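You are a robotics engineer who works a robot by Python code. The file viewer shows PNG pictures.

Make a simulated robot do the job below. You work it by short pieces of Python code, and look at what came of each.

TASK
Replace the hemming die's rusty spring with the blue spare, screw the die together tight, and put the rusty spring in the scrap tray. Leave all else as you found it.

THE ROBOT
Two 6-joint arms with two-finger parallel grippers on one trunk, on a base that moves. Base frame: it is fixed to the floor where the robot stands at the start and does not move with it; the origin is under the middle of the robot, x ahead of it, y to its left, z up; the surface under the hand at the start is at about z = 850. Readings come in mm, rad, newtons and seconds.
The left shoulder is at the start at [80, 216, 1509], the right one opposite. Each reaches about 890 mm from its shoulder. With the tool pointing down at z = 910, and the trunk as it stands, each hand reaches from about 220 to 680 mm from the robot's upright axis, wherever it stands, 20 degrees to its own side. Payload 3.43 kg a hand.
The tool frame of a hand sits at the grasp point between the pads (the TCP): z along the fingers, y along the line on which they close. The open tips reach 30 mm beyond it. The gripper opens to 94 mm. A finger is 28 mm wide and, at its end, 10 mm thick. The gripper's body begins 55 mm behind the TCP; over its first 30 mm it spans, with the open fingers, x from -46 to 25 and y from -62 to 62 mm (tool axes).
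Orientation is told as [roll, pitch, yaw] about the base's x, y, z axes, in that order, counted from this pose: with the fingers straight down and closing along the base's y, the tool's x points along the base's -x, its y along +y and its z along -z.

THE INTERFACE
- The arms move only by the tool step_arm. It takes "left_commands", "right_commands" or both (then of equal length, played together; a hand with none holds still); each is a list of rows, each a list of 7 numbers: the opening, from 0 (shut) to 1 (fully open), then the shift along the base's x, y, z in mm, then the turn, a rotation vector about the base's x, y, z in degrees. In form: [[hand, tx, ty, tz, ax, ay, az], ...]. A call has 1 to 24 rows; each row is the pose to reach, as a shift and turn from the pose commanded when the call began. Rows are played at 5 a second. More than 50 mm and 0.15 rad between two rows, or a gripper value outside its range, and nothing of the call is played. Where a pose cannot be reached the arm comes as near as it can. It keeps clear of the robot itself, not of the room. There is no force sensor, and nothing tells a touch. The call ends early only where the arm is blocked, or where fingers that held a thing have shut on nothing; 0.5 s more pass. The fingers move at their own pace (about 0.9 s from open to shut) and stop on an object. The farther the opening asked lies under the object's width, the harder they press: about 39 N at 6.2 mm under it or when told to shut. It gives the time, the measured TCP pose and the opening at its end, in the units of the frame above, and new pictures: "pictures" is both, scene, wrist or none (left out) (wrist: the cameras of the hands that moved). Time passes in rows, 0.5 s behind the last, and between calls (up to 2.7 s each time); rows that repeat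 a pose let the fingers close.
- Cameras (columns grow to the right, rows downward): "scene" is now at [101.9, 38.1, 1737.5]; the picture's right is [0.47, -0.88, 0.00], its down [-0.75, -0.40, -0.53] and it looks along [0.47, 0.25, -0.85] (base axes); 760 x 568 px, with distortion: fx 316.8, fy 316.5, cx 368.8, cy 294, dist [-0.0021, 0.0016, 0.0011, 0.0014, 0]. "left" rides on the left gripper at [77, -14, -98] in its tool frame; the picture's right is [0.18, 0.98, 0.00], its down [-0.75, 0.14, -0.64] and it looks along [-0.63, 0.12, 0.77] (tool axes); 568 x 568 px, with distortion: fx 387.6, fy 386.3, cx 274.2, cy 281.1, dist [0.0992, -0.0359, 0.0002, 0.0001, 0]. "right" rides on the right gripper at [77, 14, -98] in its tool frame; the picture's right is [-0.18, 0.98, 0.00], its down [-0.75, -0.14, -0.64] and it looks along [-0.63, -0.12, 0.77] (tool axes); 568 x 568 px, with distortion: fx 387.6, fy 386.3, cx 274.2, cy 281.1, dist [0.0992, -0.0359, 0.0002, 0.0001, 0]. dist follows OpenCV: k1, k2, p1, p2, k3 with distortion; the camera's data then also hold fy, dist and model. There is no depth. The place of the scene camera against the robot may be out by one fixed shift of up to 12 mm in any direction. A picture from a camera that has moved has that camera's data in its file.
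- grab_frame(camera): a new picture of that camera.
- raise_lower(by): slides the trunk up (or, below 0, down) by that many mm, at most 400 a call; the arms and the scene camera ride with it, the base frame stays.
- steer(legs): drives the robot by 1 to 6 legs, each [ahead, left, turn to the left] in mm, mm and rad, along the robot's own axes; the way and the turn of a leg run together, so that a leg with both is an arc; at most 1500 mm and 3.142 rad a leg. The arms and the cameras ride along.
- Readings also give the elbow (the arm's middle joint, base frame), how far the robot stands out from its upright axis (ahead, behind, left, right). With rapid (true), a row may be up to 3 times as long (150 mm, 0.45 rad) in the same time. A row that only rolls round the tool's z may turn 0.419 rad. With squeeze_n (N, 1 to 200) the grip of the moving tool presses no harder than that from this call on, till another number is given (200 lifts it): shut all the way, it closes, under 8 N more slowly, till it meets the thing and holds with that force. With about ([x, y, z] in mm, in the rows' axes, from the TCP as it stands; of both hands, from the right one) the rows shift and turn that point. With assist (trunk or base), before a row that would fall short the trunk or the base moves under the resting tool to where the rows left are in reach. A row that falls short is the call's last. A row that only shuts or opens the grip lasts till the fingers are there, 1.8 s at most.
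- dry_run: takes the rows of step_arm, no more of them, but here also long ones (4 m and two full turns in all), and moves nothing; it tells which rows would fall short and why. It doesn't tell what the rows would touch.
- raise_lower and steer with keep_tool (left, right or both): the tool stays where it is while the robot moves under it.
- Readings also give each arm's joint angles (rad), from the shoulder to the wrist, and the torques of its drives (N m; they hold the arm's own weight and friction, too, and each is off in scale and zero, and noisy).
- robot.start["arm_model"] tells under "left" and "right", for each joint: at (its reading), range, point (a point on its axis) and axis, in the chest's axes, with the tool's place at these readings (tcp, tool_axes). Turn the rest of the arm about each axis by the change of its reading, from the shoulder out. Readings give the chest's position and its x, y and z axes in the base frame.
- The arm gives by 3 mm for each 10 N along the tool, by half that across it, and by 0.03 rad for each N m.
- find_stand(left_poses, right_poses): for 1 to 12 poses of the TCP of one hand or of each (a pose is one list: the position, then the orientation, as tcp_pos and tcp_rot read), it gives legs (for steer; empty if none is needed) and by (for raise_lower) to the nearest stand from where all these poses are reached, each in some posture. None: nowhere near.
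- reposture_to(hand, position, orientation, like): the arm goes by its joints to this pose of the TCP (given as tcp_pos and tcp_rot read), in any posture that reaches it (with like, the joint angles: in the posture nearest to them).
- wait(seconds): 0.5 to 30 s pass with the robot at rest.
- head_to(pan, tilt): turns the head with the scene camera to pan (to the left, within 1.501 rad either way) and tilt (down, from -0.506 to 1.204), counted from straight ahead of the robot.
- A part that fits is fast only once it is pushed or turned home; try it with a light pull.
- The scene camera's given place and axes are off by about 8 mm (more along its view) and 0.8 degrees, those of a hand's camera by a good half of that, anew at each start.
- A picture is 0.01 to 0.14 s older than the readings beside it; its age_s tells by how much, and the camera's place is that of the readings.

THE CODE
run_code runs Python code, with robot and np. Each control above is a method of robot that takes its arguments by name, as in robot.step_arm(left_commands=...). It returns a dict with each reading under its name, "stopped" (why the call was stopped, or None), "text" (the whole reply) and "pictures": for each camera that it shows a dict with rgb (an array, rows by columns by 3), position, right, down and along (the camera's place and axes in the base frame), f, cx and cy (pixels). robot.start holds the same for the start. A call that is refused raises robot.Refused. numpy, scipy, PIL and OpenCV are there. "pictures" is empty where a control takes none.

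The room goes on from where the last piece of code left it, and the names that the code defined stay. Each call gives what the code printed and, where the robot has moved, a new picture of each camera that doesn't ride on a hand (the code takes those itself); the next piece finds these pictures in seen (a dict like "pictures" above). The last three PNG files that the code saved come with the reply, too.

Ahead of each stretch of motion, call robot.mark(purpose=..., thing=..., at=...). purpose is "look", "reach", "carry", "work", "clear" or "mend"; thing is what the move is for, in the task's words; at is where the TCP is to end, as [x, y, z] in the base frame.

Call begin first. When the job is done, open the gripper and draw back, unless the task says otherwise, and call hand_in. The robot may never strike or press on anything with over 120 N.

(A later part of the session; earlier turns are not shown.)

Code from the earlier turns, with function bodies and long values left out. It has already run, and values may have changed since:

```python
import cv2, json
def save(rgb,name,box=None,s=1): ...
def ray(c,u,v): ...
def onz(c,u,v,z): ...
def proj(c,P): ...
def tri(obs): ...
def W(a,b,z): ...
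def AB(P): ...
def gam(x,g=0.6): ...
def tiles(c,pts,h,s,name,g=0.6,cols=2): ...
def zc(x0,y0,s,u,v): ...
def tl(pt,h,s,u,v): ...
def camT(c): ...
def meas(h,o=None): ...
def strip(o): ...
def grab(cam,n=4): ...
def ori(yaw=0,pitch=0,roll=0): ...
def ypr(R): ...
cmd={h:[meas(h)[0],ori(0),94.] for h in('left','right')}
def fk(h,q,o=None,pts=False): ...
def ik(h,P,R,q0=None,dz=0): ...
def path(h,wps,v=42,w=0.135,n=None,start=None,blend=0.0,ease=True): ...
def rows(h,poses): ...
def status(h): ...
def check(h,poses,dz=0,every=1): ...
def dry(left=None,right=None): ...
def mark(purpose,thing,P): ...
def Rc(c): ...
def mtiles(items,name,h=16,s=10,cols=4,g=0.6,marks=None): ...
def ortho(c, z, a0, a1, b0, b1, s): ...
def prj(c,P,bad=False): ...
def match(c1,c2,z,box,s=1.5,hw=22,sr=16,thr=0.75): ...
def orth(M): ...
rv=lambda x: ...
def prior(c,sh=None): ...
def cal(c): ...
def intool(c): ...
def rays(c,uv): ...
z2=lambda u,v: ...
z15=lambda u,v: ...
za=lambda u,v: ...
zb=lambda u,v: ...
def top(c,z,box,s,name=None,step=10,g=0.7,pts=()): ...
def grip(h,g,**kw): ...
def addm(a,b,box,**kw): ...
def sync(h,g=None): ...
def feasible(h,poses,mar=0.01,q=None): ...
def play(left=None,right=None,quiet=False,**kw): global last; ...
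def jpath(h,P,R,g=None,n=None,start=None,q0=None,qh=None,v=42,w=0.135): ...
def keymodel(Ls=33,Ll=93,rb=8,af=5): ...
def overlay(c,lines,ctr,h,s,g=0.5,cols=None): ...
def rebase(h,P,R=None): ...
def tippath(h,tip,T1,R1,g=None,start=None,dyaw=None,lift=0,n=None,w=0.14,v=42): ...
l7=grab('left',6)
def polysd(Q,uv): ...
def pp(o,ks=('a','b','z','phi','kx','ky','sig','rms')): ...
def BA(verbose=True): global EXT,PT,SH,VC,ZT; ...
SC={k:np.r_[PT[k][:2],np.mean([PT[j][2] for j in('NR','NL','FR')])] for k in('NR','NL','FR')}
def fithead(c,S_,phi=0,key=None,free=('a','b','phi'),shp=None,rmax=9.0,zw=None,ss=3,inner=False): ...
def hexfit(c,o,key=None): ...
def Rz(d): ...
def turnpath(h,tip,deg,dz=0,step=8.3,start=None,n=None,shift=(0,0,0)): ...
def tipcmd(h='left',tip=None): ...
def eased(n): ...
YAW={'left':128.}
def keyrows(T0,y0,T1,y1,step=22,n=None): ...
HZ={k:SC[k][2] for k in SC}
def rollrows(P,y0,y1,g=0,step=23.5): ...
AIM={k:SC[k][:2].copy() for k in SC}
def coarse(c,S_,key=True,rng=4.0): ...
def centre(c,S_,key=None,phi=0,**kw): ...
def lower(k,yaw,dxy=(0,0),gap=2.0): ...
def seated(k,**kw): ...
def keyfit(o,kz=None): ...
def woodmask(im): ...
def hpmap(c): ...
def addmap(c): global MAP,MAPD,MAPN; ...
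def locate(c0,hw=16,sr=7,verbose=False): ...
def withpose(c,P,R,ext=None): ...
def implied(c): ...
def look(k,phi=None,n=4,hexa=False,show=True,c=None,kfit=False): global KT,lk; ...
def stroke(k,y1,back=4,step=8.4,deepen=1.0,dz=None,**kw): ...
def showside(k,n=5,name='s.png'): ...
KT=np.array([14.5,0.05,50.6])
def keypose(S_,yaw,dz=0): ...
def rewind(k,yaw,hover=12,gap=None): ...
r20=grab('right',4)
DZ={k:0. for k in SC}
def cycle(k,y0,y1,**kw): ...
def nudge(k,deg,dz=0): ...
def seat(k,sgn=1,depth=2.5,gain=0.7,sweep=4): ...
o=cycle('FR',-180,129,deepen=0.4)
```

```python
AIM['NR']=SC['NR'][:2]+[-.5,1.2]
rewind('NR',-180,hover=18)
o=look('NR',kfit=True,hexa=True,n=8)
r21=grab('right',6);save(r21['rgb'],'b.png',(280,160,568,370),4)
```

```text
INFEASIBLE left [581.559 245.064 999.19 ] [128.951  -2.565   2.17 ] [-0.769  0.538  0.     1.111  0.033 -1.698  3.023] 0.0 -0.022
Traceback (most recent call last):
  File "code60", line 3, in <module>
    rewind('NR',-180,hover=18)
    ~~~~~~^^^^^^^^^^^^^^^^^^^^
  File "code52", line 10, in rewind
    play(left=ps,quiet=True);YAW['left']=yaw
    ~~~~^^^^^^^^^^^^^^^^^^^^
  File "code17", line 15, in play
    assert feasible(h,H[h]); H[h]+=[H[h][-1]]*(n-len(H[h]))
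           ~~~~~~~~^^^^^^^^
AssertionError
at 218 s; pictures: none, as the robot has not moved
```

```python
def rewind(k,yaw,hover=12,gap=None):
    y0=YAW['left'];P0,Ra,_=cmd['left'];P1,R1=keypose(np.r_[AIM[k],max(HZ[k]+hover,945)],yaw)
    far=np.linalg.norm(P1[:2]-P0[:2])>40
    ps=[(P0+[0,0,z],Ra,0) for z in((3,9,max(12,945-tipcmd()[2])) if far else (3,8))]
    y0=y0+np.clip(yaw-y0,*((-20,20) if far else (-6,6)))
    ps+=path('left',[(P1,R1@Rz(yaw-y0),0)],start=ps[-1],v=35 if far else 12,ease=far)
    if abs(yaw-y0)>.01: ps+=[(P1,R1@Rz((yaw-y0)*(1-t)),0) for t in eased(int(np.ceil(abs(yaw-y0)/23.5))+1)]
    if gap is not None: ps+=path('left',[(*keypose(np.r_[AIM[k],HZ[k]+gap],yaw),0)],v=9,start=ps[-1])
    mark('reach' if far else 'work','screw',ps[-1][0])
    play(left=ps,quiet=True);YAW['left']=yaw
rewind('NR',-180,hover=18)
o=look('NR',kfit=True,hexa=True,n=8)
r21=grab('right',6);save(r21['rgb'],'b.png',(280,160,568,370),4)
```

```text
key tip 14.9 0.2
NR S-SC [ 0.001 -0.229] socket-tip [ -0.446   0.154 -17.456] q 0.46 (-0.5, 0.09, 3.99) tip-cmd [ 0.947 -1.583 -0.544] tau [2.07, 16.33, -0.39, 5.81, 0.02, 0.02, -0.08] 4.2
at 223 s; pictures: scene, a.png, b.png
```

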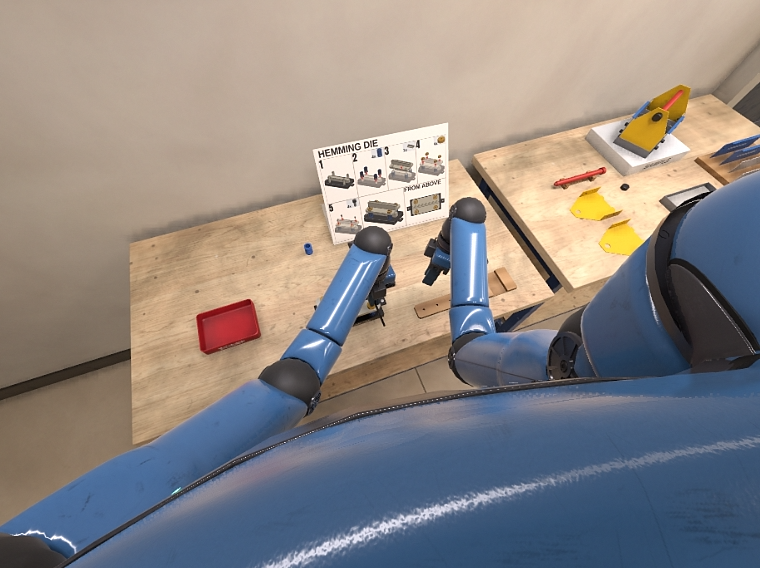

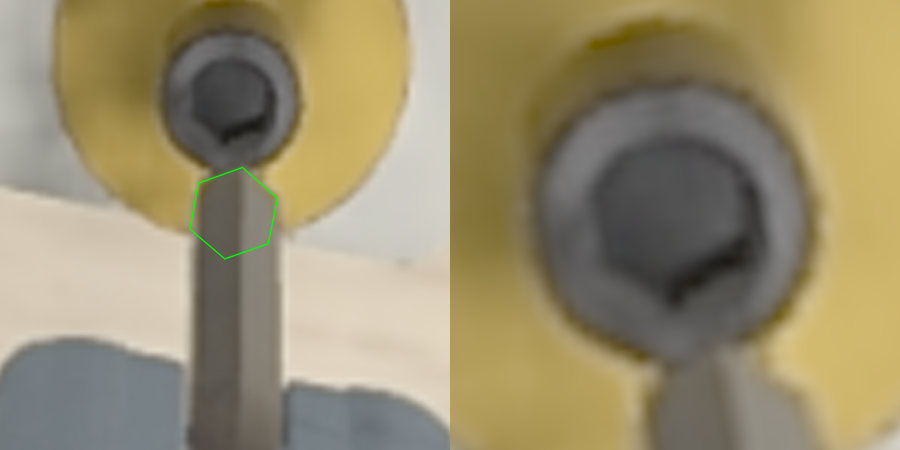

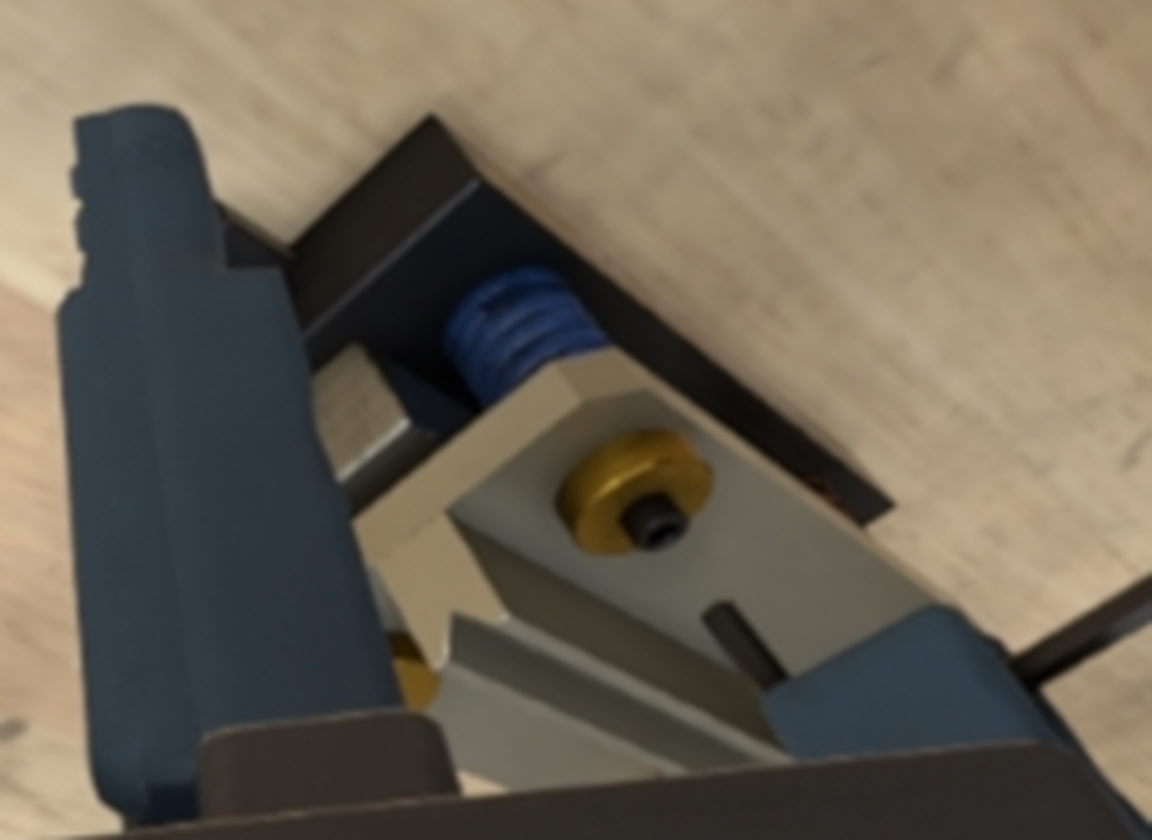

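```python
KT[:2]=[14.9,0.2];KTILT=4.0
def first(k,y0,y1,**kw):
    T=tipcmd();mark('reach','screw',keypose(np.r_[AIM[k],HZ[k]],y0)[0])
    lower(k,y0,AIM[k]-T[:2],gap=1.3+DZ[k]);sg=np.sign(y1-y0)
    o=seat(k,sg)
    if o['d'][2]<1.1: o=nudge(k,4*sg)
    assert o['d'][2]>1.1
    stroke(k,y1,back=2,deepen=.5,**kw);return look(k)
o=first('NR',-181,122);side=[r21,grab('right',6)]
for y1 in (122,122): o=cycle('NR',-183,y1,deepen=0.5);side.append(grab('right',6))
showside('NR')
```

```text
NR S-SC [ 0.065 -0.04 ] socket-tip [ 0.297  0.017 -1.981] q 0.49  tip-cmd [ 0.268 -1.256  0.181] tau [2.48, 16.61, -0.44, 5.62, 0.06, 0.07, -0.15] 4.2
code11:6: RuntimeWarning: overflow encountered in cast
  uv=uv.reshape(*A.shape,2).astype(np.float32); uv[dep.reshape(A.shape)]=-10
NR S-SC [ 0.084 -0.081] socket-tip [-0.019 -0.312  2.479] q 0.46  tip-cmd [ 0.395 -0.981 -0.229] tau [3.04, 15.67, -0.43, 6.23, -0.19, 0.13, -0.07] 4.2
   offset in tool [-0.033  0.31 ]
NR S-SC [ 0.09  -0.044] socket-tip [ 0.022 -0.191  2.785] q 0.46  tip-cmd [ 0.568 -1.053 -0.035] tau [2.14, 16.2, -0.34, 6.2, 0.0, 0.15, -0.1] 4.2
NR S-SC [-0.004 -0.102] socket-tip [-0.527  0.076 -2.056] q 0.46  tip-cmd [ 1.022 -1.378  0.256] tau [1.98, 16.12, -0.44, 6.33, 0.06, 0.06, -0.07] 4.2
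NR S-SC [ 0.217 -0.056] socket-tip [ 0.169 -0.108  2.958] q 0.44  tip-cmd [ 0.916 -1.201 -0.708] tau [1.27, 16.83, -0.55, 5.88, 0.19, 0.21, -0.1] 4.2
   offset in tool [0.167 0.11 ]
NR S-SC [ 0.02  -0.158] socket-tip [ 0.109 -0.26   2.946] q 0.46  tip-cmd [ 0.41  -1.098 -0.196] tau [3.17, 16.29, -0.28, 6.16, -0.29, 0.09, -0.12] 4.2
   end offset in tool [0.278 0.043] up 1.66
NR S-SC [-0.12  -0.039] socket-tip [ 0.373  0.265 -1.154] q 0.48  tip-cmd [ 0.007 -1.503 -0.646] tau [1.6, 16.02, -0.42, 6.43, 0.06, 0.08, -0.08] 4.2
NR S-SC [0.224 0.02 ] socket-tip [ 0.169 -0.121  2.901] q 0.45  tip-cmd [ 0.294 -1.244 -0.651] tau [2.74, 16.57, -0.39, 5.57, -0.06, 0.06, -0.1] 4.2
   offset in tool [0.167 0.123]
NR S-SC [0.189 0.031] socket-tip [ 0.07  -0.231  2.816] q 0.45  tip-cmd [ 0.618 -0.937 -0.066] tau [2.55, 16.19, -0.39, 6.02, -0.05, 0.03, -0.06] 4.2
   end offset in tool [0.233 0.062] up 2.49
at 260 s; pictures: scene, c.png, a.png, s.png
```

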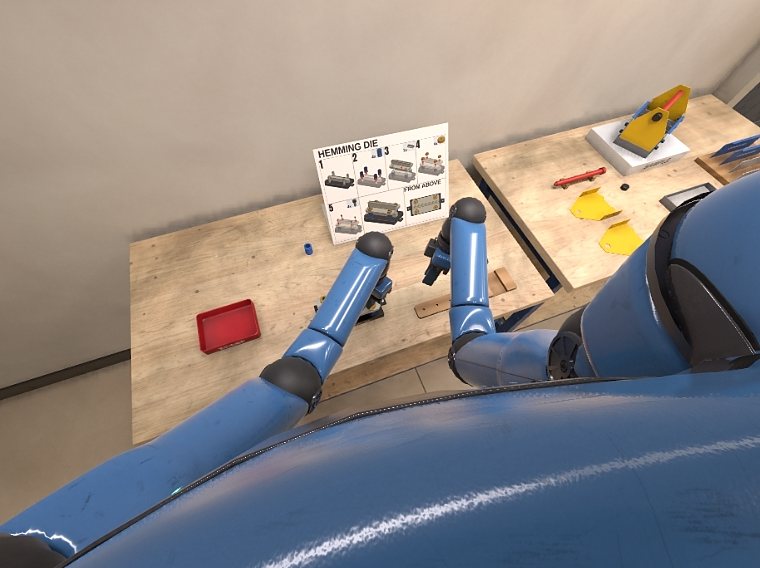

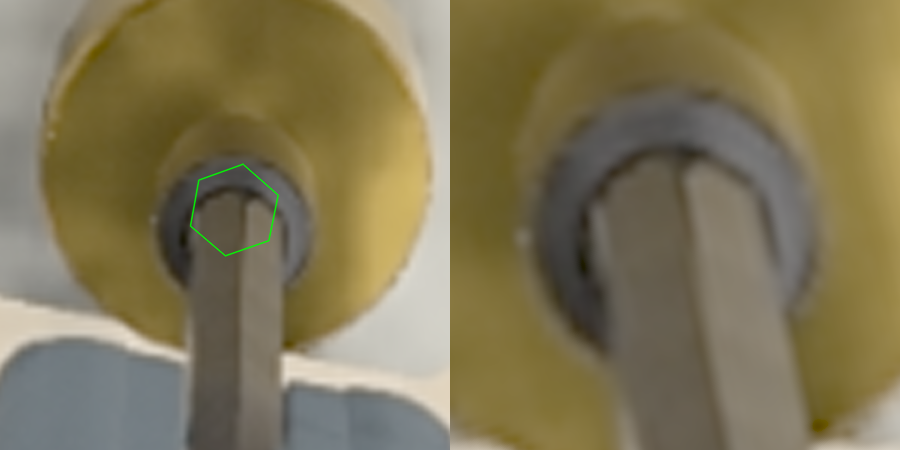

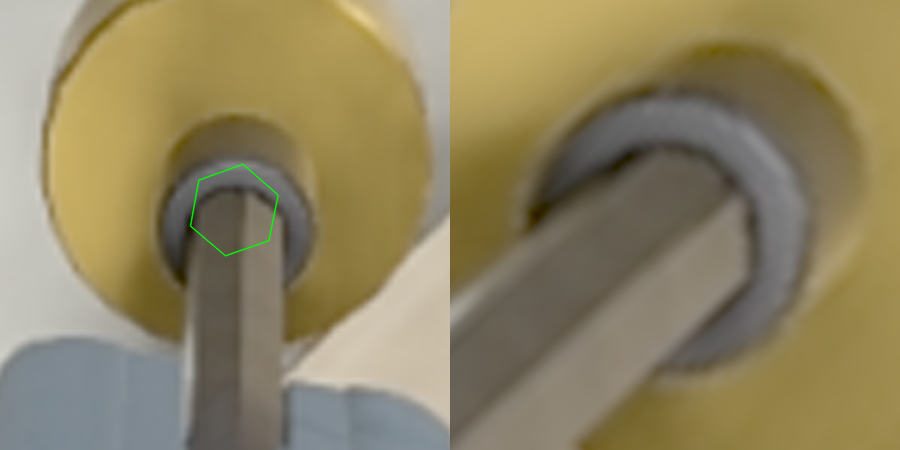

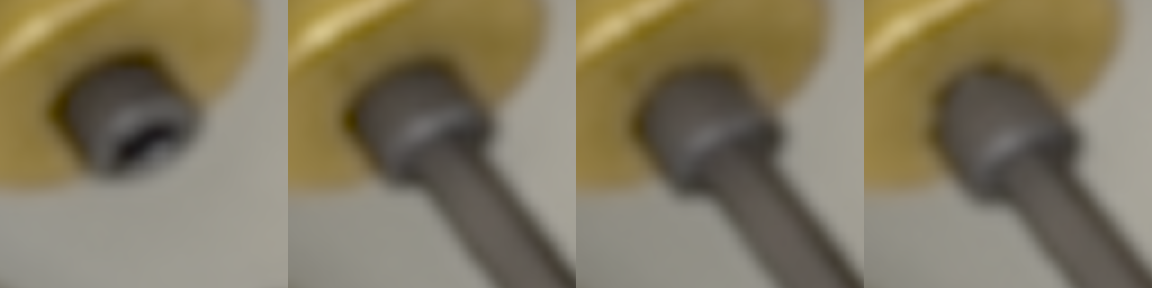

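```python
import warnings;warnings.filterwarnings('ignore')
for y1 in (122,122,126): o=cycle('NR',-183,y1,deepen=0.4);side.append(grab('right',6))
AIM['FL']=SC['FL'][:2]+[-.4,1.0]
rewind('FL',-180,hover=18);side.append(grab('right',6))
o=look('FL',kfit=True,hexa=True,n=8)
showside('NR')
save(np.clip(128+3*(side[-1]['rgb']-r21['rgb']),0,255),'b.png',(340,180,568,370),4)
```

```text
NR S-SC [-0.532 -0.07 ] socket-tip [-0.604 -0.832 -1.101] q 0.46  tip-cmd [ 0.573 -0.439 -0.699] tau [1.65, 16.36, -0.4, 6.3, 0.05, 0.06, -0.07] 4.2
NR S-SC [ 0.07 -0.15] socket-tip [ 0.256 -0.103  2.919] q 0.44  tip-cmd [ 0.737 -0.665 -0.669] tau [1.32, 16.31, -0.41, 5.54, 0.31, 0.29, -0.11] 4.2
   offset in tool [0.254 0.106]
NR S-SC [ 0.189 -0.128] socket-tip [ 0.176 -0.328  2.929] q 0.47  tip-cmd [ 0.513 -1.    -0.279] tau [3.14, 16.59, -0.41, 5.64, -0.26, 0.33, -0.07] 4.2
   end offset in tool [0.37  0.022] up 3.32
NR S-SC [-0.273 -0.015] socket-tip [-0.01   0.214 -1.186] q 0.46  tip-cmd [ 0.236 -1.428 -0.614] tau [1.83, 16.6, -0.38, 5.85, 0.01, 0.07, -0.13] 4.2
NR S-SC [ 0.066 -0.256] socket-tip [ 0.116 -0.364  2.782] q 0.43  tip-cmd [ 0.457 -1.242 -0.532] tau [2.71, 16.32, -0.45, 6.09, -0.21, -0.09, -0.13] 4.2
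   offset in tool [0.11  0.365]
NR S-SC [ 0.281 -0.129] socket-tip [ 0.244 -0.43   2.473] q 0.46  tip-cmd [ 0.537 -0.899  0.177] tau [2.76, 17.54, -0.48, 6.73, -0.14, 0.05, -0.05] 4.2
   end offset in tool [0.493 0.018] up 4.15
NR S-SC [-0.428  0.003] socket-tip [-0.659 -0.626 -1.717] q 0.44  tip-cmd [ 0.731 -0.571 -0.083] tau [1.54, 16.68, -0.43, 5.82, 0.08, 0.08, -0.06] 4.2
NR S-SC [-0.037 -0.189] socket-tip [ 0.14  -0.28   2.611] q 0.43  tip-cmd [ 0.784 -0.67  -0.361] tau [2.69, 16.17, -0.48, 6.34, 0.0, -0.18, -0.09] 4.2
   offset in tool [0.136 0.282]
NR S-SC [ 0.416 -0.272] socket-tip [ 0.477 -0.675  2.214] q 0.46  tip-cmd [ 0.44  -0.797  0.436] tau [3.26, 16.52, -0.38, 6.31, -0.67, -0.27, -0.03] 4.2
   end offset in tool [0.824 0.013] up 4.99
  key tip 16.02 0.21
FL S-SC [-0.253 -0.091] socket-tip [ -0.982  -0.68  -18.392] q 0.37 (-7.4, 0.09, 6.24) tip-cmd [ 1.128 -0.412  0.392] tau [1.6, 15.26, -0.42, 6.42, -0.03, 0.12, -0.07] 4.2
at 308 s; pictures: scene, a.png, s.png, b.png
```

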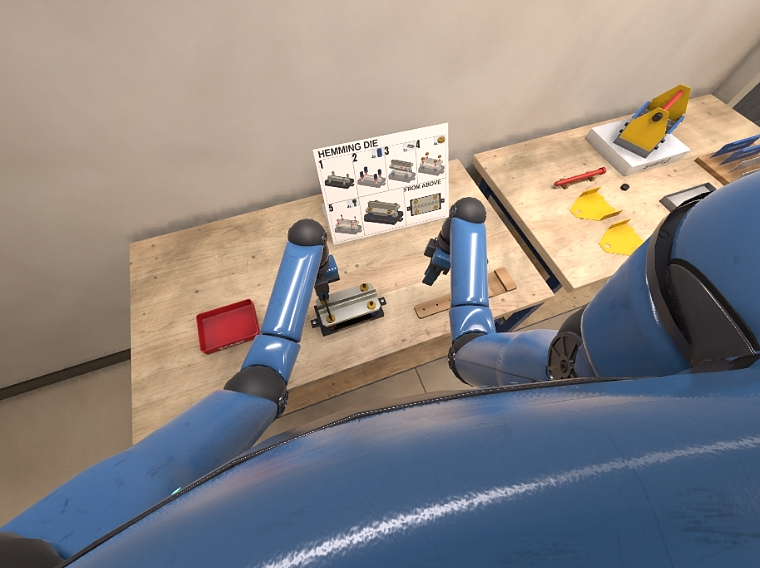

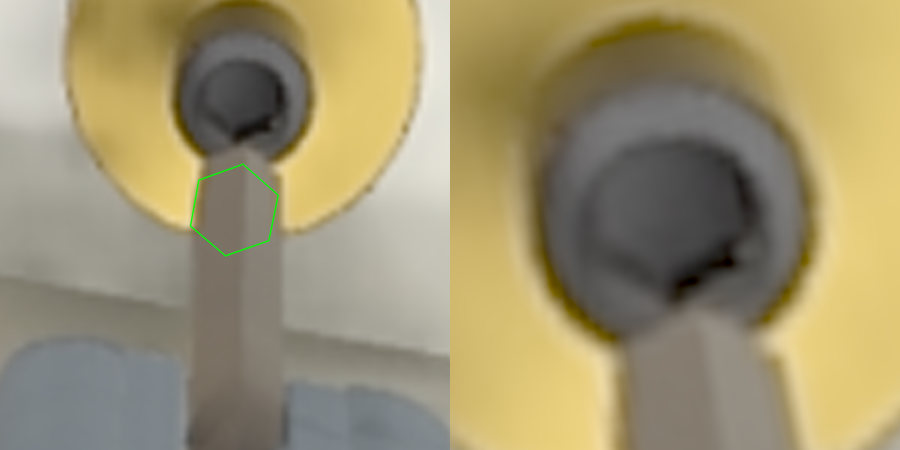

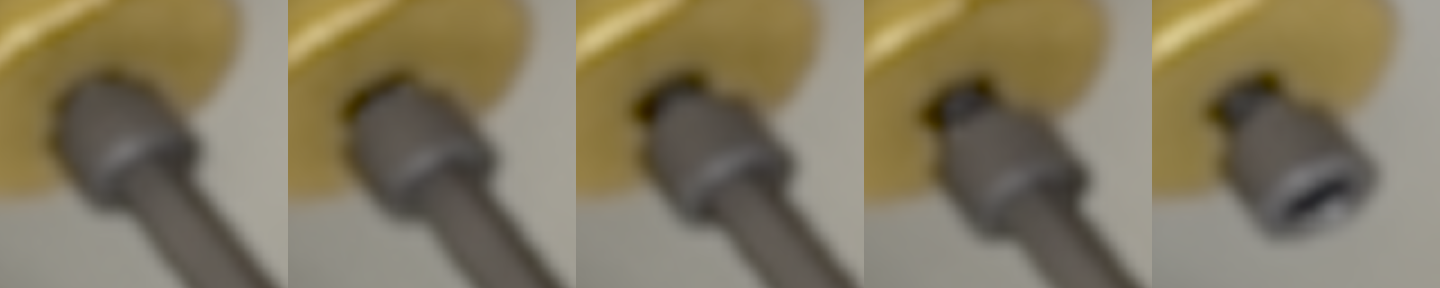

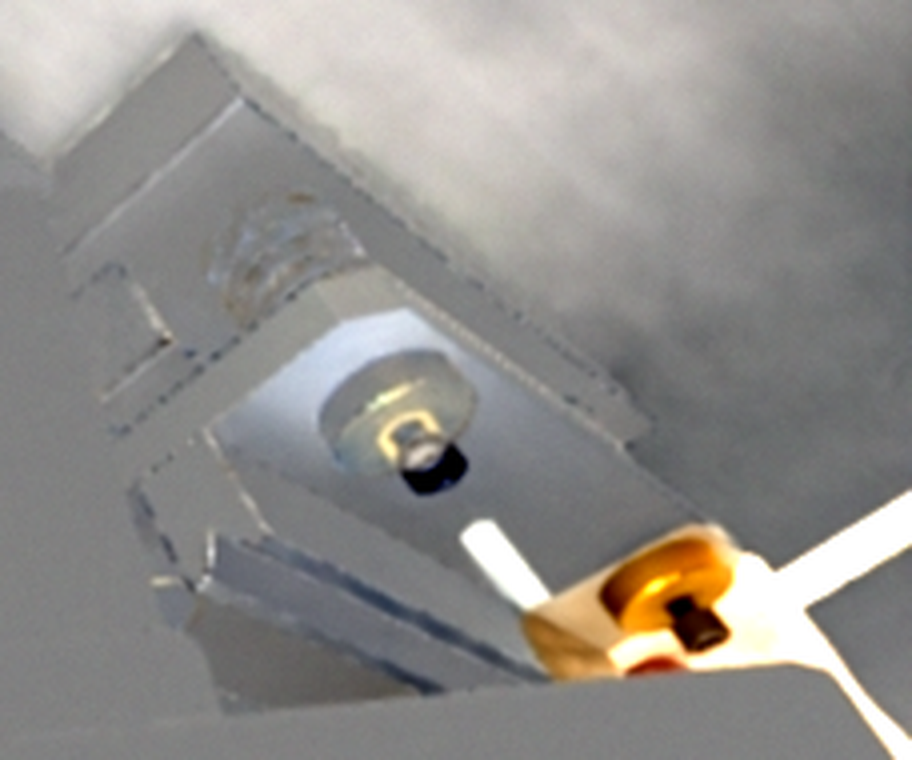

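```python
def planeview(rc,P,R,name=None,s=8,x0=-95,x1=30,z0=5,z1=62,lines=()):
    xs=x0+np.arange(int((x1-x0)*s))/s;zs=z0+np.arange(int((z1-z0)*s))/s;Zg,Xg=np.meshgrid(zs,xs,indexing='ij')
    uv=prj(rc,np.stack([Xg,Xg*0,Zg],-1).reshape(-1,3)@R.T+P).reshape(*Xg.shape,2).astype(np.float32)
    im=np.ascontiguousarray(gam(cv2.remap(np.asarray(rc['rgb'],np.float32),uv[...,0],uv[...,1],cv2.INTER_CUBIC),.55).astype(np.uint8))
    for x in range(-90,31,10): cv2.line(im,(int((x-x0)*s),0),(int((x-x0)*s),im.shape[0]),(0,200,0),1);cv2.putText(im,str(x),(int((x-x0)*s)+2,12),0,.4,(255,0,0))
    for z in range(10,61,10): cv2.line(im,(0,int((z-z0)*s)),(im.shape[1],int((z-z0)*s)),(0,200,0),1);cv2.putText(im,str(z),(2,int((z-z0)*s)-2),0,.4,(255,0,0))
    return im
ims=[planeview(locate(r20),*meas('left',r20['rd'])),planeview(locate(r21),*meas('left',r21['rd'])),planeview(locate(side[-1]),o['c']['P'],o['c']['R'])]
save(np.vstack(ims),'b.png')
save(np.hstack([overlay(intool(c),[],(275,180),50,7) for c in(l7,o['c'])]),'c.png')
```

```text
at 308 s; pictures: b.png, c.png
```

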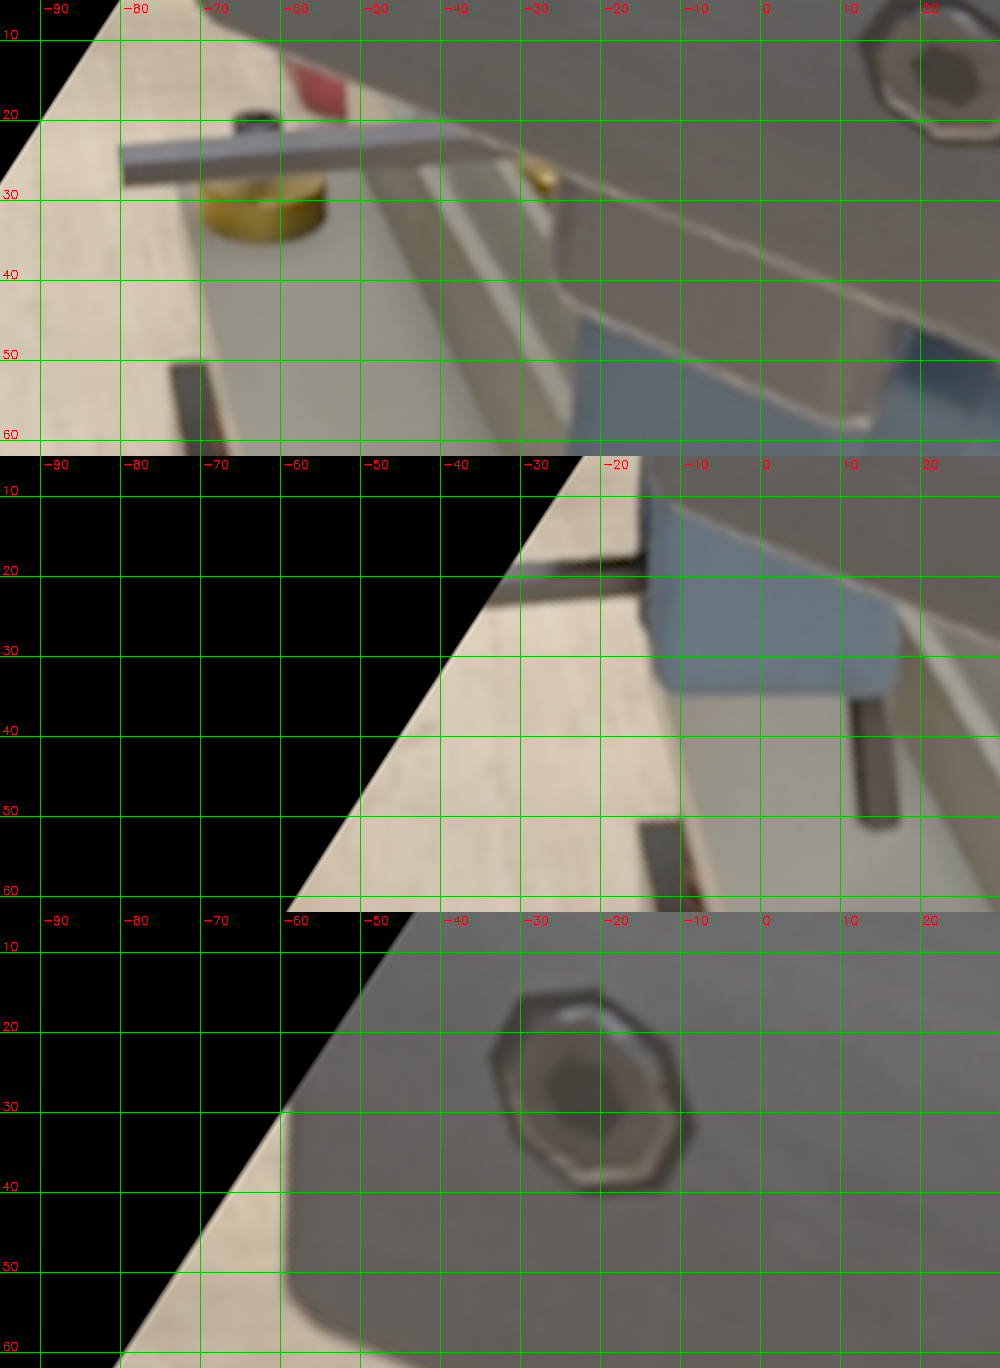

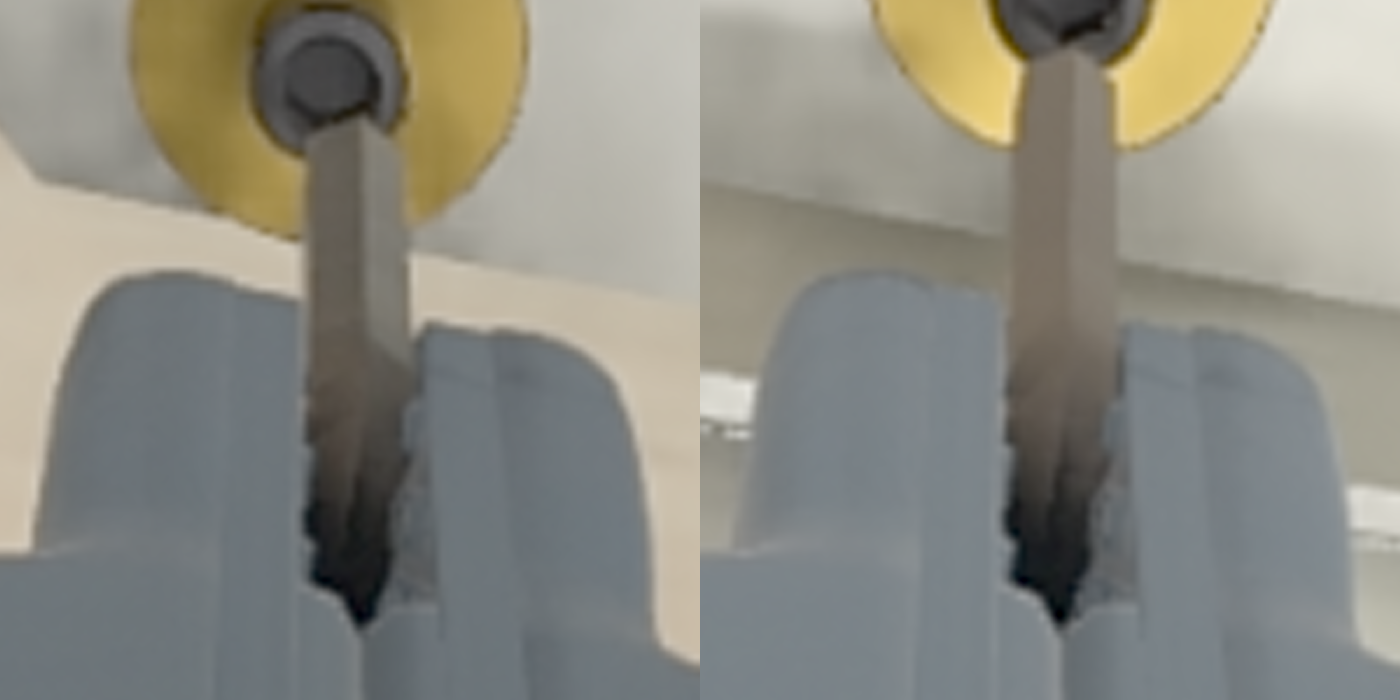

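```python
def setkey(kx,ky=None):
    global KTILT
    KT[0]=kx;KT[1]=KT[1] if ky is None else ky;KTILT=(kx-12.35)*1.95;KT[2]=50.8-0.14*(kx-12.35)
setkey(16.0,0.2)
def upd(o):
    off=(o['c']['R'].T@np.r_[o['d'][:2],0])[:2]
    if abs(off[0]-.15)>0.2: setkey(KT[0]+np.clip(off[0]-.15,-.6,.6))
    print('   end offset',off,'KT',KT)
def cycle(k,y0,y1,**kw):
    sg=np.sign(y1-y0)
    rewind(k,y0,gap=1.3+DZ[k]);o=seat(k,sg,sweep=4,depth=2.4)
    if o['d'][2]<1.1: o=nudge(k,4*sg)
    assert o['d'][2]>1.1
    off=(o['c']['R'].T@np.r_[o['d'][:2],0])[0];assert abs(off)<0.8,'key shifted'
    stroke(k,y1,back=2,**kw);o=look(k);upd(o);print('   up',round(HZ[k]-SC[k][2],2));return o
AIM['FL']=SC['FL'][:2]+[-.7,.5]
o=first('FL',-181,130);upd(o)
for y1 in (130,130): o=cycle('FL',-175,y1,deepen=0.3)
```

```text
FL S-SC [-0.022 -0.153] socket-tip [-0.68  -0.038 -2.339] q 0.39  tip-cmd [ 1.358 -0.615  0.539] tau [2.2, 15.46, -0.42, 6.23, 0.12, -0.12, -0.14] 4.2
FL S-SC [0.071 0.084] socket-tip [0.144 0.065 2.545] q 0.35  tip-cmd [ 1.103 -0.454 -0.295] tau [0.44, 15.85, -0.41, 5.6, 0.58, 0.32, -0.1] 4.2
   offset in tool [ 0.146 -0.058]
FL S-SC [0.112 0.022] socket-tip [ 0.144 -0.377  2.642] q 0.42  tip-cmd [ 0.669 -0.101  0.108] tau [0.79, 16.3, -0.35, 6.46, 0.83, 0.98, -0.1] 4.2
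   end offset [0.377 0.132] KT [16.227  0.2   50.257]
FL S-SC [-0.173 -0.263] socket-tip [ 0.043  1.335 -2.56 ] q 0.38  tip-cmd [ 0.485 -2.098  0.76 ] tau [2.12, 15.95, -0.47, 5.74, 0.09, 0.04, -0.1] 4.2
FL S-SC [-0.255 -0.248] socket-tip [-0.271 -0.06   2.239] q 0.33  tip-cmd [ 0.686 -1.773 -0.089] tau [1.81, 15.04, -0.47, 6.26, 0.35, -0.02, -0.11] 4.2
   offset in tool [-0.275  0.019]
FL S-SC [ 0.081 -0.161] socket-tip [ 0.108 -0.302  2.524] q 0.38  tip-cmd [ 0.673 -0.359 -0.074] tau [0.31, 15.94, -0.41, 6.12, 0.61, 0.6, -0.11] 4.2
   end offset [0.298 0.112] KT [16.227  0.2   50.257]
   up 1.68
FL S-SC [0.077 0.007] socket-tip [ 1.026  0.935 -1.016] q 0.37  tip-cmd [-0.249 -1.428 -0.784] tau [2.01, 15.91, -0.38, 5.52, 0.1, 0.08, -0.1] 4.2
FL S-SC [-0.   -0.14] socket-tip [-0.048 -0.147  2.381] q 0.33  tip-cmd [-0.028 -1.178 -0.231] tau [2.03, 16.34, -0.35, 5.92, 0.0, 0.16, -0.11] 4.2
   offset in tool [-0.069  0.138]
FL S-SC [0.168 0.02 ] socket-tip [ 0.115 -0.362  2.664] q 0.39  tip-cmd [ 0.753 -0.118 -0.214] tau [0.22, 16.29, -0.42, 6.36, 0.64, 0.66, -0.12] 4.2
   end offset [0.347 0.146] KT [16.227  0.2   50.257]
   up 2.51
at 347 s; pictures: scene, b.png, c.png, a.png
```

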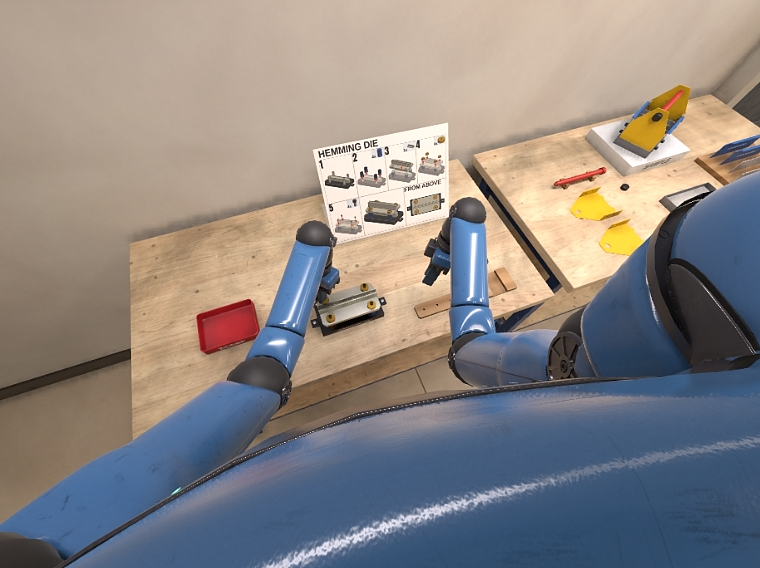

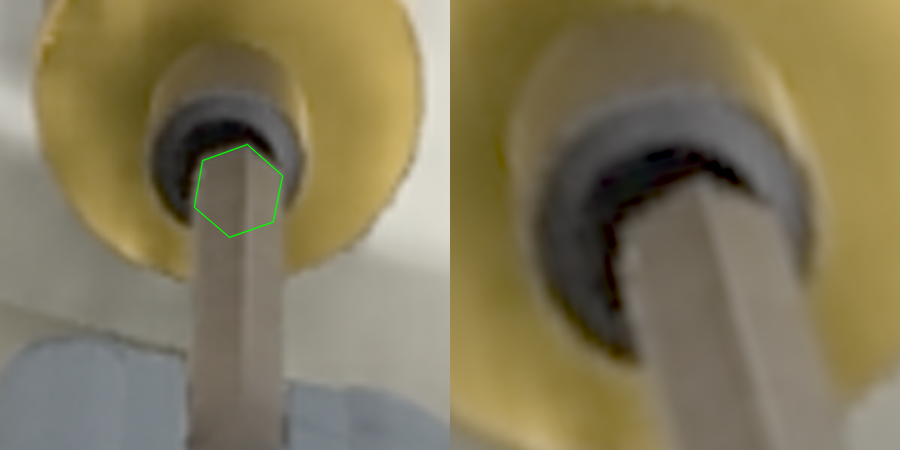

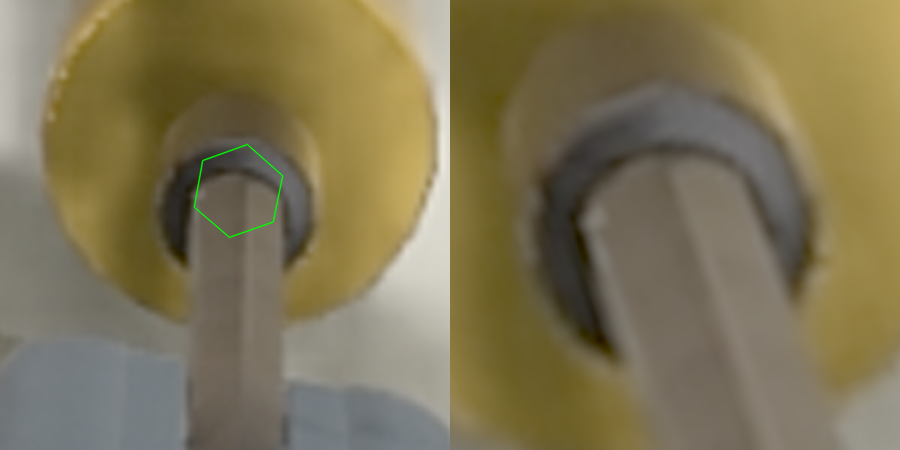

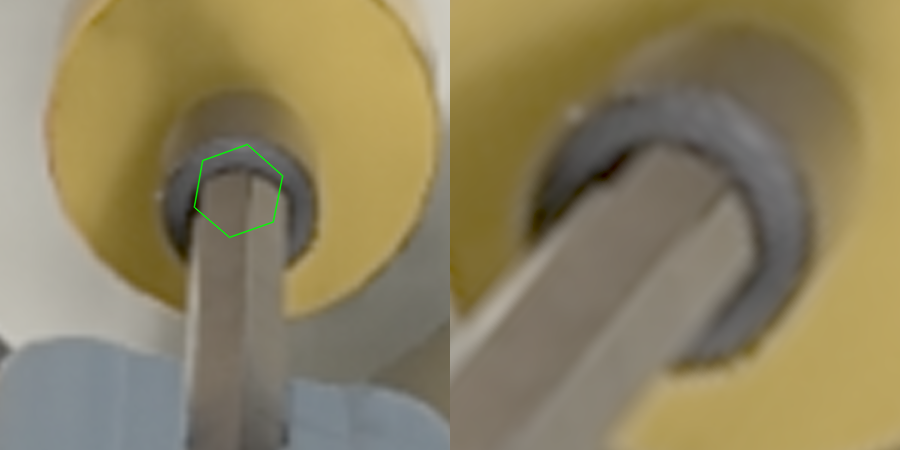

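```python
AIM['FL']=SC['FL'][:2]+[-.4,.8]
for y1 in (130,130,137): o=cycle('FL',-175,y1,deepen=0.3)
r22=grab('right',6);save(np.clip(128+3*(r22['rgb']-side[-1]['rgb']),0,255),'b.png',(340,180,568,370),4)
```

```text
FL S-SC [-0.102 -0.247] socket-tip [ 0.233  0.333 -1.554] q 0.36  tip-cmd [ 0.065 -1.379 -0.246] tau [1.86, 15.25, -0.45, 6.22, 0.11, 0.03, -0.05] 4.2
FL S-SC [-0.156 -0.204] socket-tip [-0.121 -0.124  2.071] q 0.32  tip-cmd [ 0.202 -1.113  0.079] tau [1.94, 15.34, -0.37, 6.06, -0.06, 0.28, -0.09] 4.2
   offset in tool [-0.137  0.104]
FL S-SC [0.017 0.104] socket-tip [-0.077 -0.412  2.497] q 0.39  tip-cmd [ 0.494 -0.284 -0.047] tau [1.69, 15.77, -0.31, 6.52, 0.3, 0.21, -0.15] 4.2
   end offset [0.263 0.324] KT [16.227  0.2   50.257]
   up 3.34
FL S-SC [-0.04  -0.156] socket-tip [-0.129  0.708 -0.949] q 0.35  tip-cmd [ 0.489 -1.664 -0.851] tau [2.16, 16.13, -0.39, 5.92, 0.06, -0.02, -0.12] 4.2
FL S-SC [-0.114 -0.226] socket-tip [ 0.166 -0.138  2.133] q 0.34  tip-cmd [ 0.21  -1.383  0.017] tau [2.37, 15.36, -0.44, 6.16, 0.22, 0.05, -0.15] 4.2
   offset in tool [0.142 0.162]
FL S-SC [ 0.024 -0.021] socket-tip [ 0.025 -0.47   2.559] q 0.38  tip-cmd [ 0.398 -0.35  -0.109] tau [0.63, 16.1, -0.35, 5.95, 0.38, 0.63, -0.07] 4.2
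   end offset [0.373 0.283] KT [16.45   0.2   50.226]
   up 4.17
FL S-SC [-0.123 -0.304] socket-tip [-0.185 -0.214 -1.338] q 0.33  tip-cmd [ 0.461 -0.889 -0.462] tau [1.97, 16.25, -0.47, 5.88, 0.11, 0.03, -0.08] 4.2
FL S-SC [-0.199 -0.37 ] socket-tip [-0.177 -0.081 -0.298] q 0.33  tip-cmd [ 0.507 -0.939  2.448] tau [0.94, 14.0, -0.36, 5.14, 0.37, 0.68, -0.14] 4.2
   offset in tool [-0.185  0.053]
FL S-SC [-0.25  -0.322] socket-tip [-0.195 -0.187 -0.27 ] q 0.32  tip-cmd [ 0.475 -0.784  2.42 ] tau [1.21, 14.13, -0.38, 5.07, 0.72, 0.68, -0.15] 4.2
Traceback (most recent call last):
  File "code66", line 3, in <module>
    for y1 in (130,130,137): o=cycle('FL',-175,y1,deepen=0.3)
                               ~~~~~^^^^^^^^^^^^^^^^^^^^^^^^^
  File "code65", line 14, in cycle
    assert o['d'][2]>1.1
           ^^^^^^^^^^^^^
AssertionError
at 381 s; pictures: scene, a.png, b.png, c.png
```

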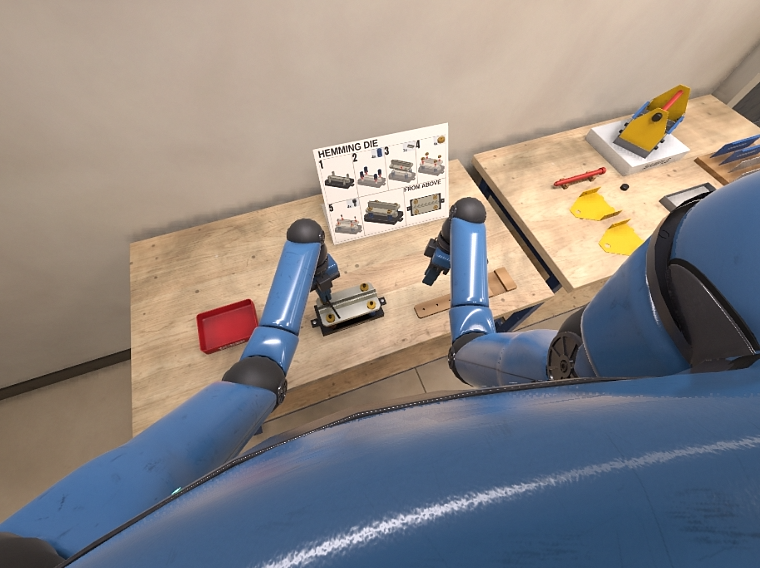

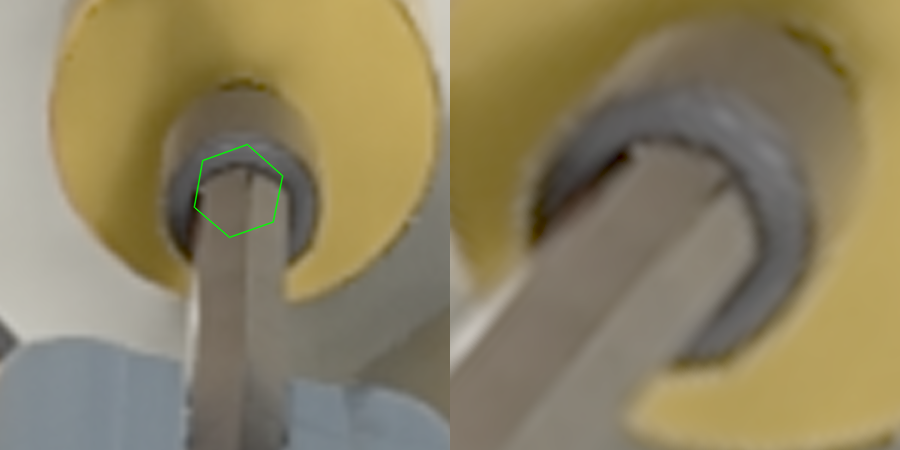

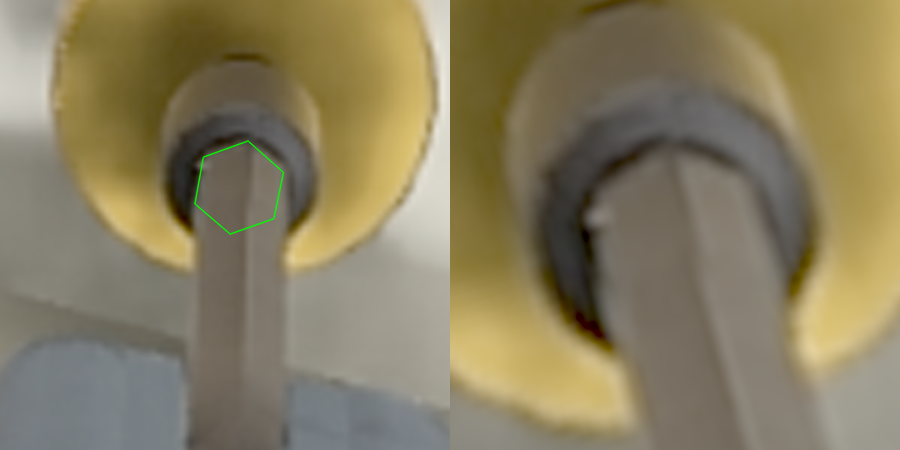

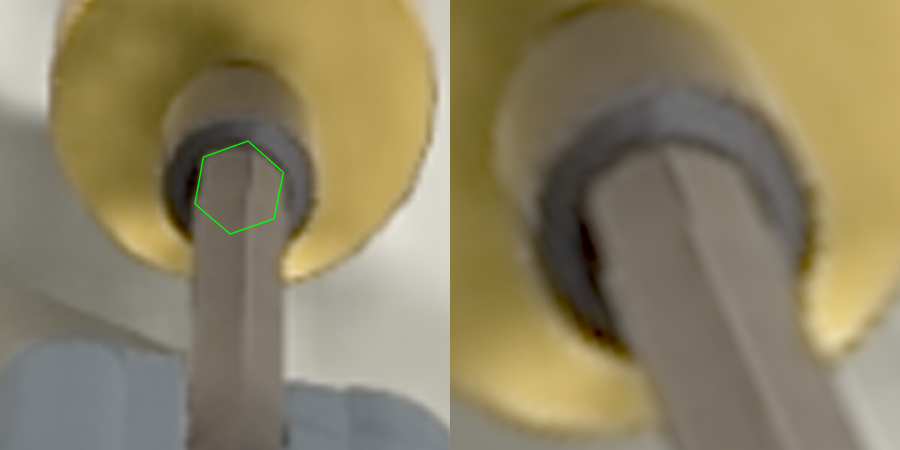

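```python
BIAS=np.array([0.2,0.13,0])
def corr(o,gain=0.75):
    d=np.r_[(o['d']-o['c']['R']@BIAS)[:2],0];return np.sign(d)*np.maximum(abs(d)*gain,abs(d)-.2)
def seat(k,sgn=1,depth=2.4,sweep=4):
    o=look(k,show='b.png');assert o['q']>0.2 and np.linalg.norm(o['d'][:2])<2.5
    T=tipcmd();d=corr(o);gap=-o['d'][2];y=YAW['left'];tot=T[2]-(HZ[k]+DZ[k]*.5-depth);dp=tot-gap
    mark('work','screw',cmd['left'][0]+d-[0,0,tot])
    play(left=[(*keypose(T+d,y+sgn*dy*sweep,-z),0) for z,dy in ((gap*.2,0),(gap*.9,0),(gap+dp*.45,.2),(gap+dp*.85,.55),(tot,1))],quiet=True);YAW['left']=y+sweep*sgn
    o=look(k,show='c.png');print('   offset in tool',(o['c']['R'].T@np.r_[o['d'][:2],0])[:2]);return o
def reseat(k,o,y0,sgn=1):
    T=tipcmd();d=corr(o,1);up=(o['tip']-T)[2]+0.5
    mark('mend','screw',cmd['left'][0]+d)
    play(left=[(*keypose(T+d*f,y,z),0) for f,y,z in((.5,(y0+YAW['left'])/2,up),(1,y0,up),(1,y0+sgn,up*.55),(1,y0+2*sgn,up*.2),(1,y0+4*sgn,0))],quiet=True);YAW['left']=y0+4*sgn
    return look(k,show='c.png')
o=reseat('FL',lk,-175)
assert o['d'][2]>1.1
stroke('FL',137,back=2,deepen=.3);o=look('FL');upd(o)
r22=grab('right',6);save(np.clip(128+3*(r22['rgb']-side[-1]['rgb']),0,255),'b.png',(340,180,568,370),4)
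```

```text
FL S-SC [-0.098 -0.222] socket-tip [ 0.047  0.052 -0.178] q 0.32  tip-cmd [ 0.801 -0.819  2.328] tau [0.79, 13.63, -0.46, 4.93, 0.76, 0.67, -0.13] 4.2
Traceback (most recent call last):
  File "code67", line 17, in <module>
    assert o['d'][2]>1.1
           ^^^^^^^^^^^^^
AssertionError
at 383 s; pictures: scene, c.png
```

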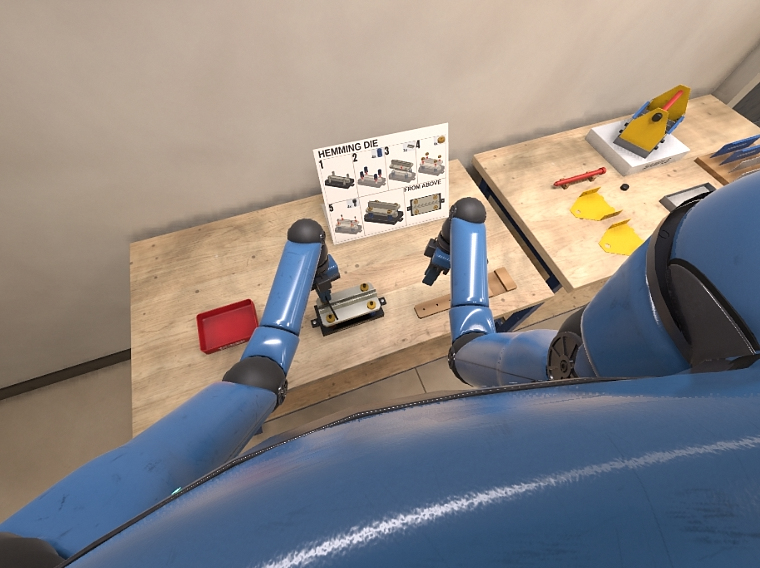

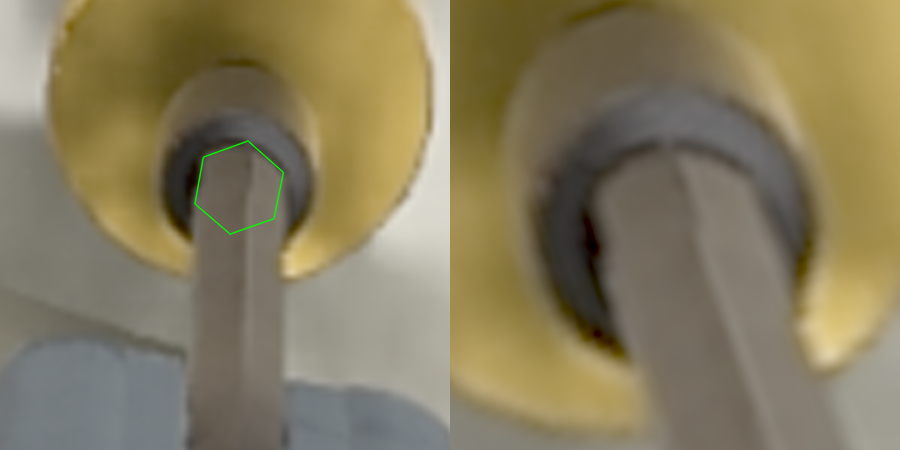

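```python
P,R=keypose(np.r_[tipcmd()[:2],HZ['FL']+17],YAW['left']);mark('mend','screw',P)
play(left=path('left',[(P,R,0)],v=9),quiet=True)
o=look('FL',kfit=True,hexa=True,n=10)
```

```text
key tip 17.68 -1.5
FL S-SC [-0.492 -0.064] socket-tip [ -0.646   1.247 -15.907] q 0.41 (5.6, 0.12, 3.86) tip-cmd [ 1.101 -1.856 -1.093] tau [2.36, 15.21, -0.42, 6.03, 0.1, -0.15, -0.15] 4.2
at 384 s; pictures: scene, a.png
```

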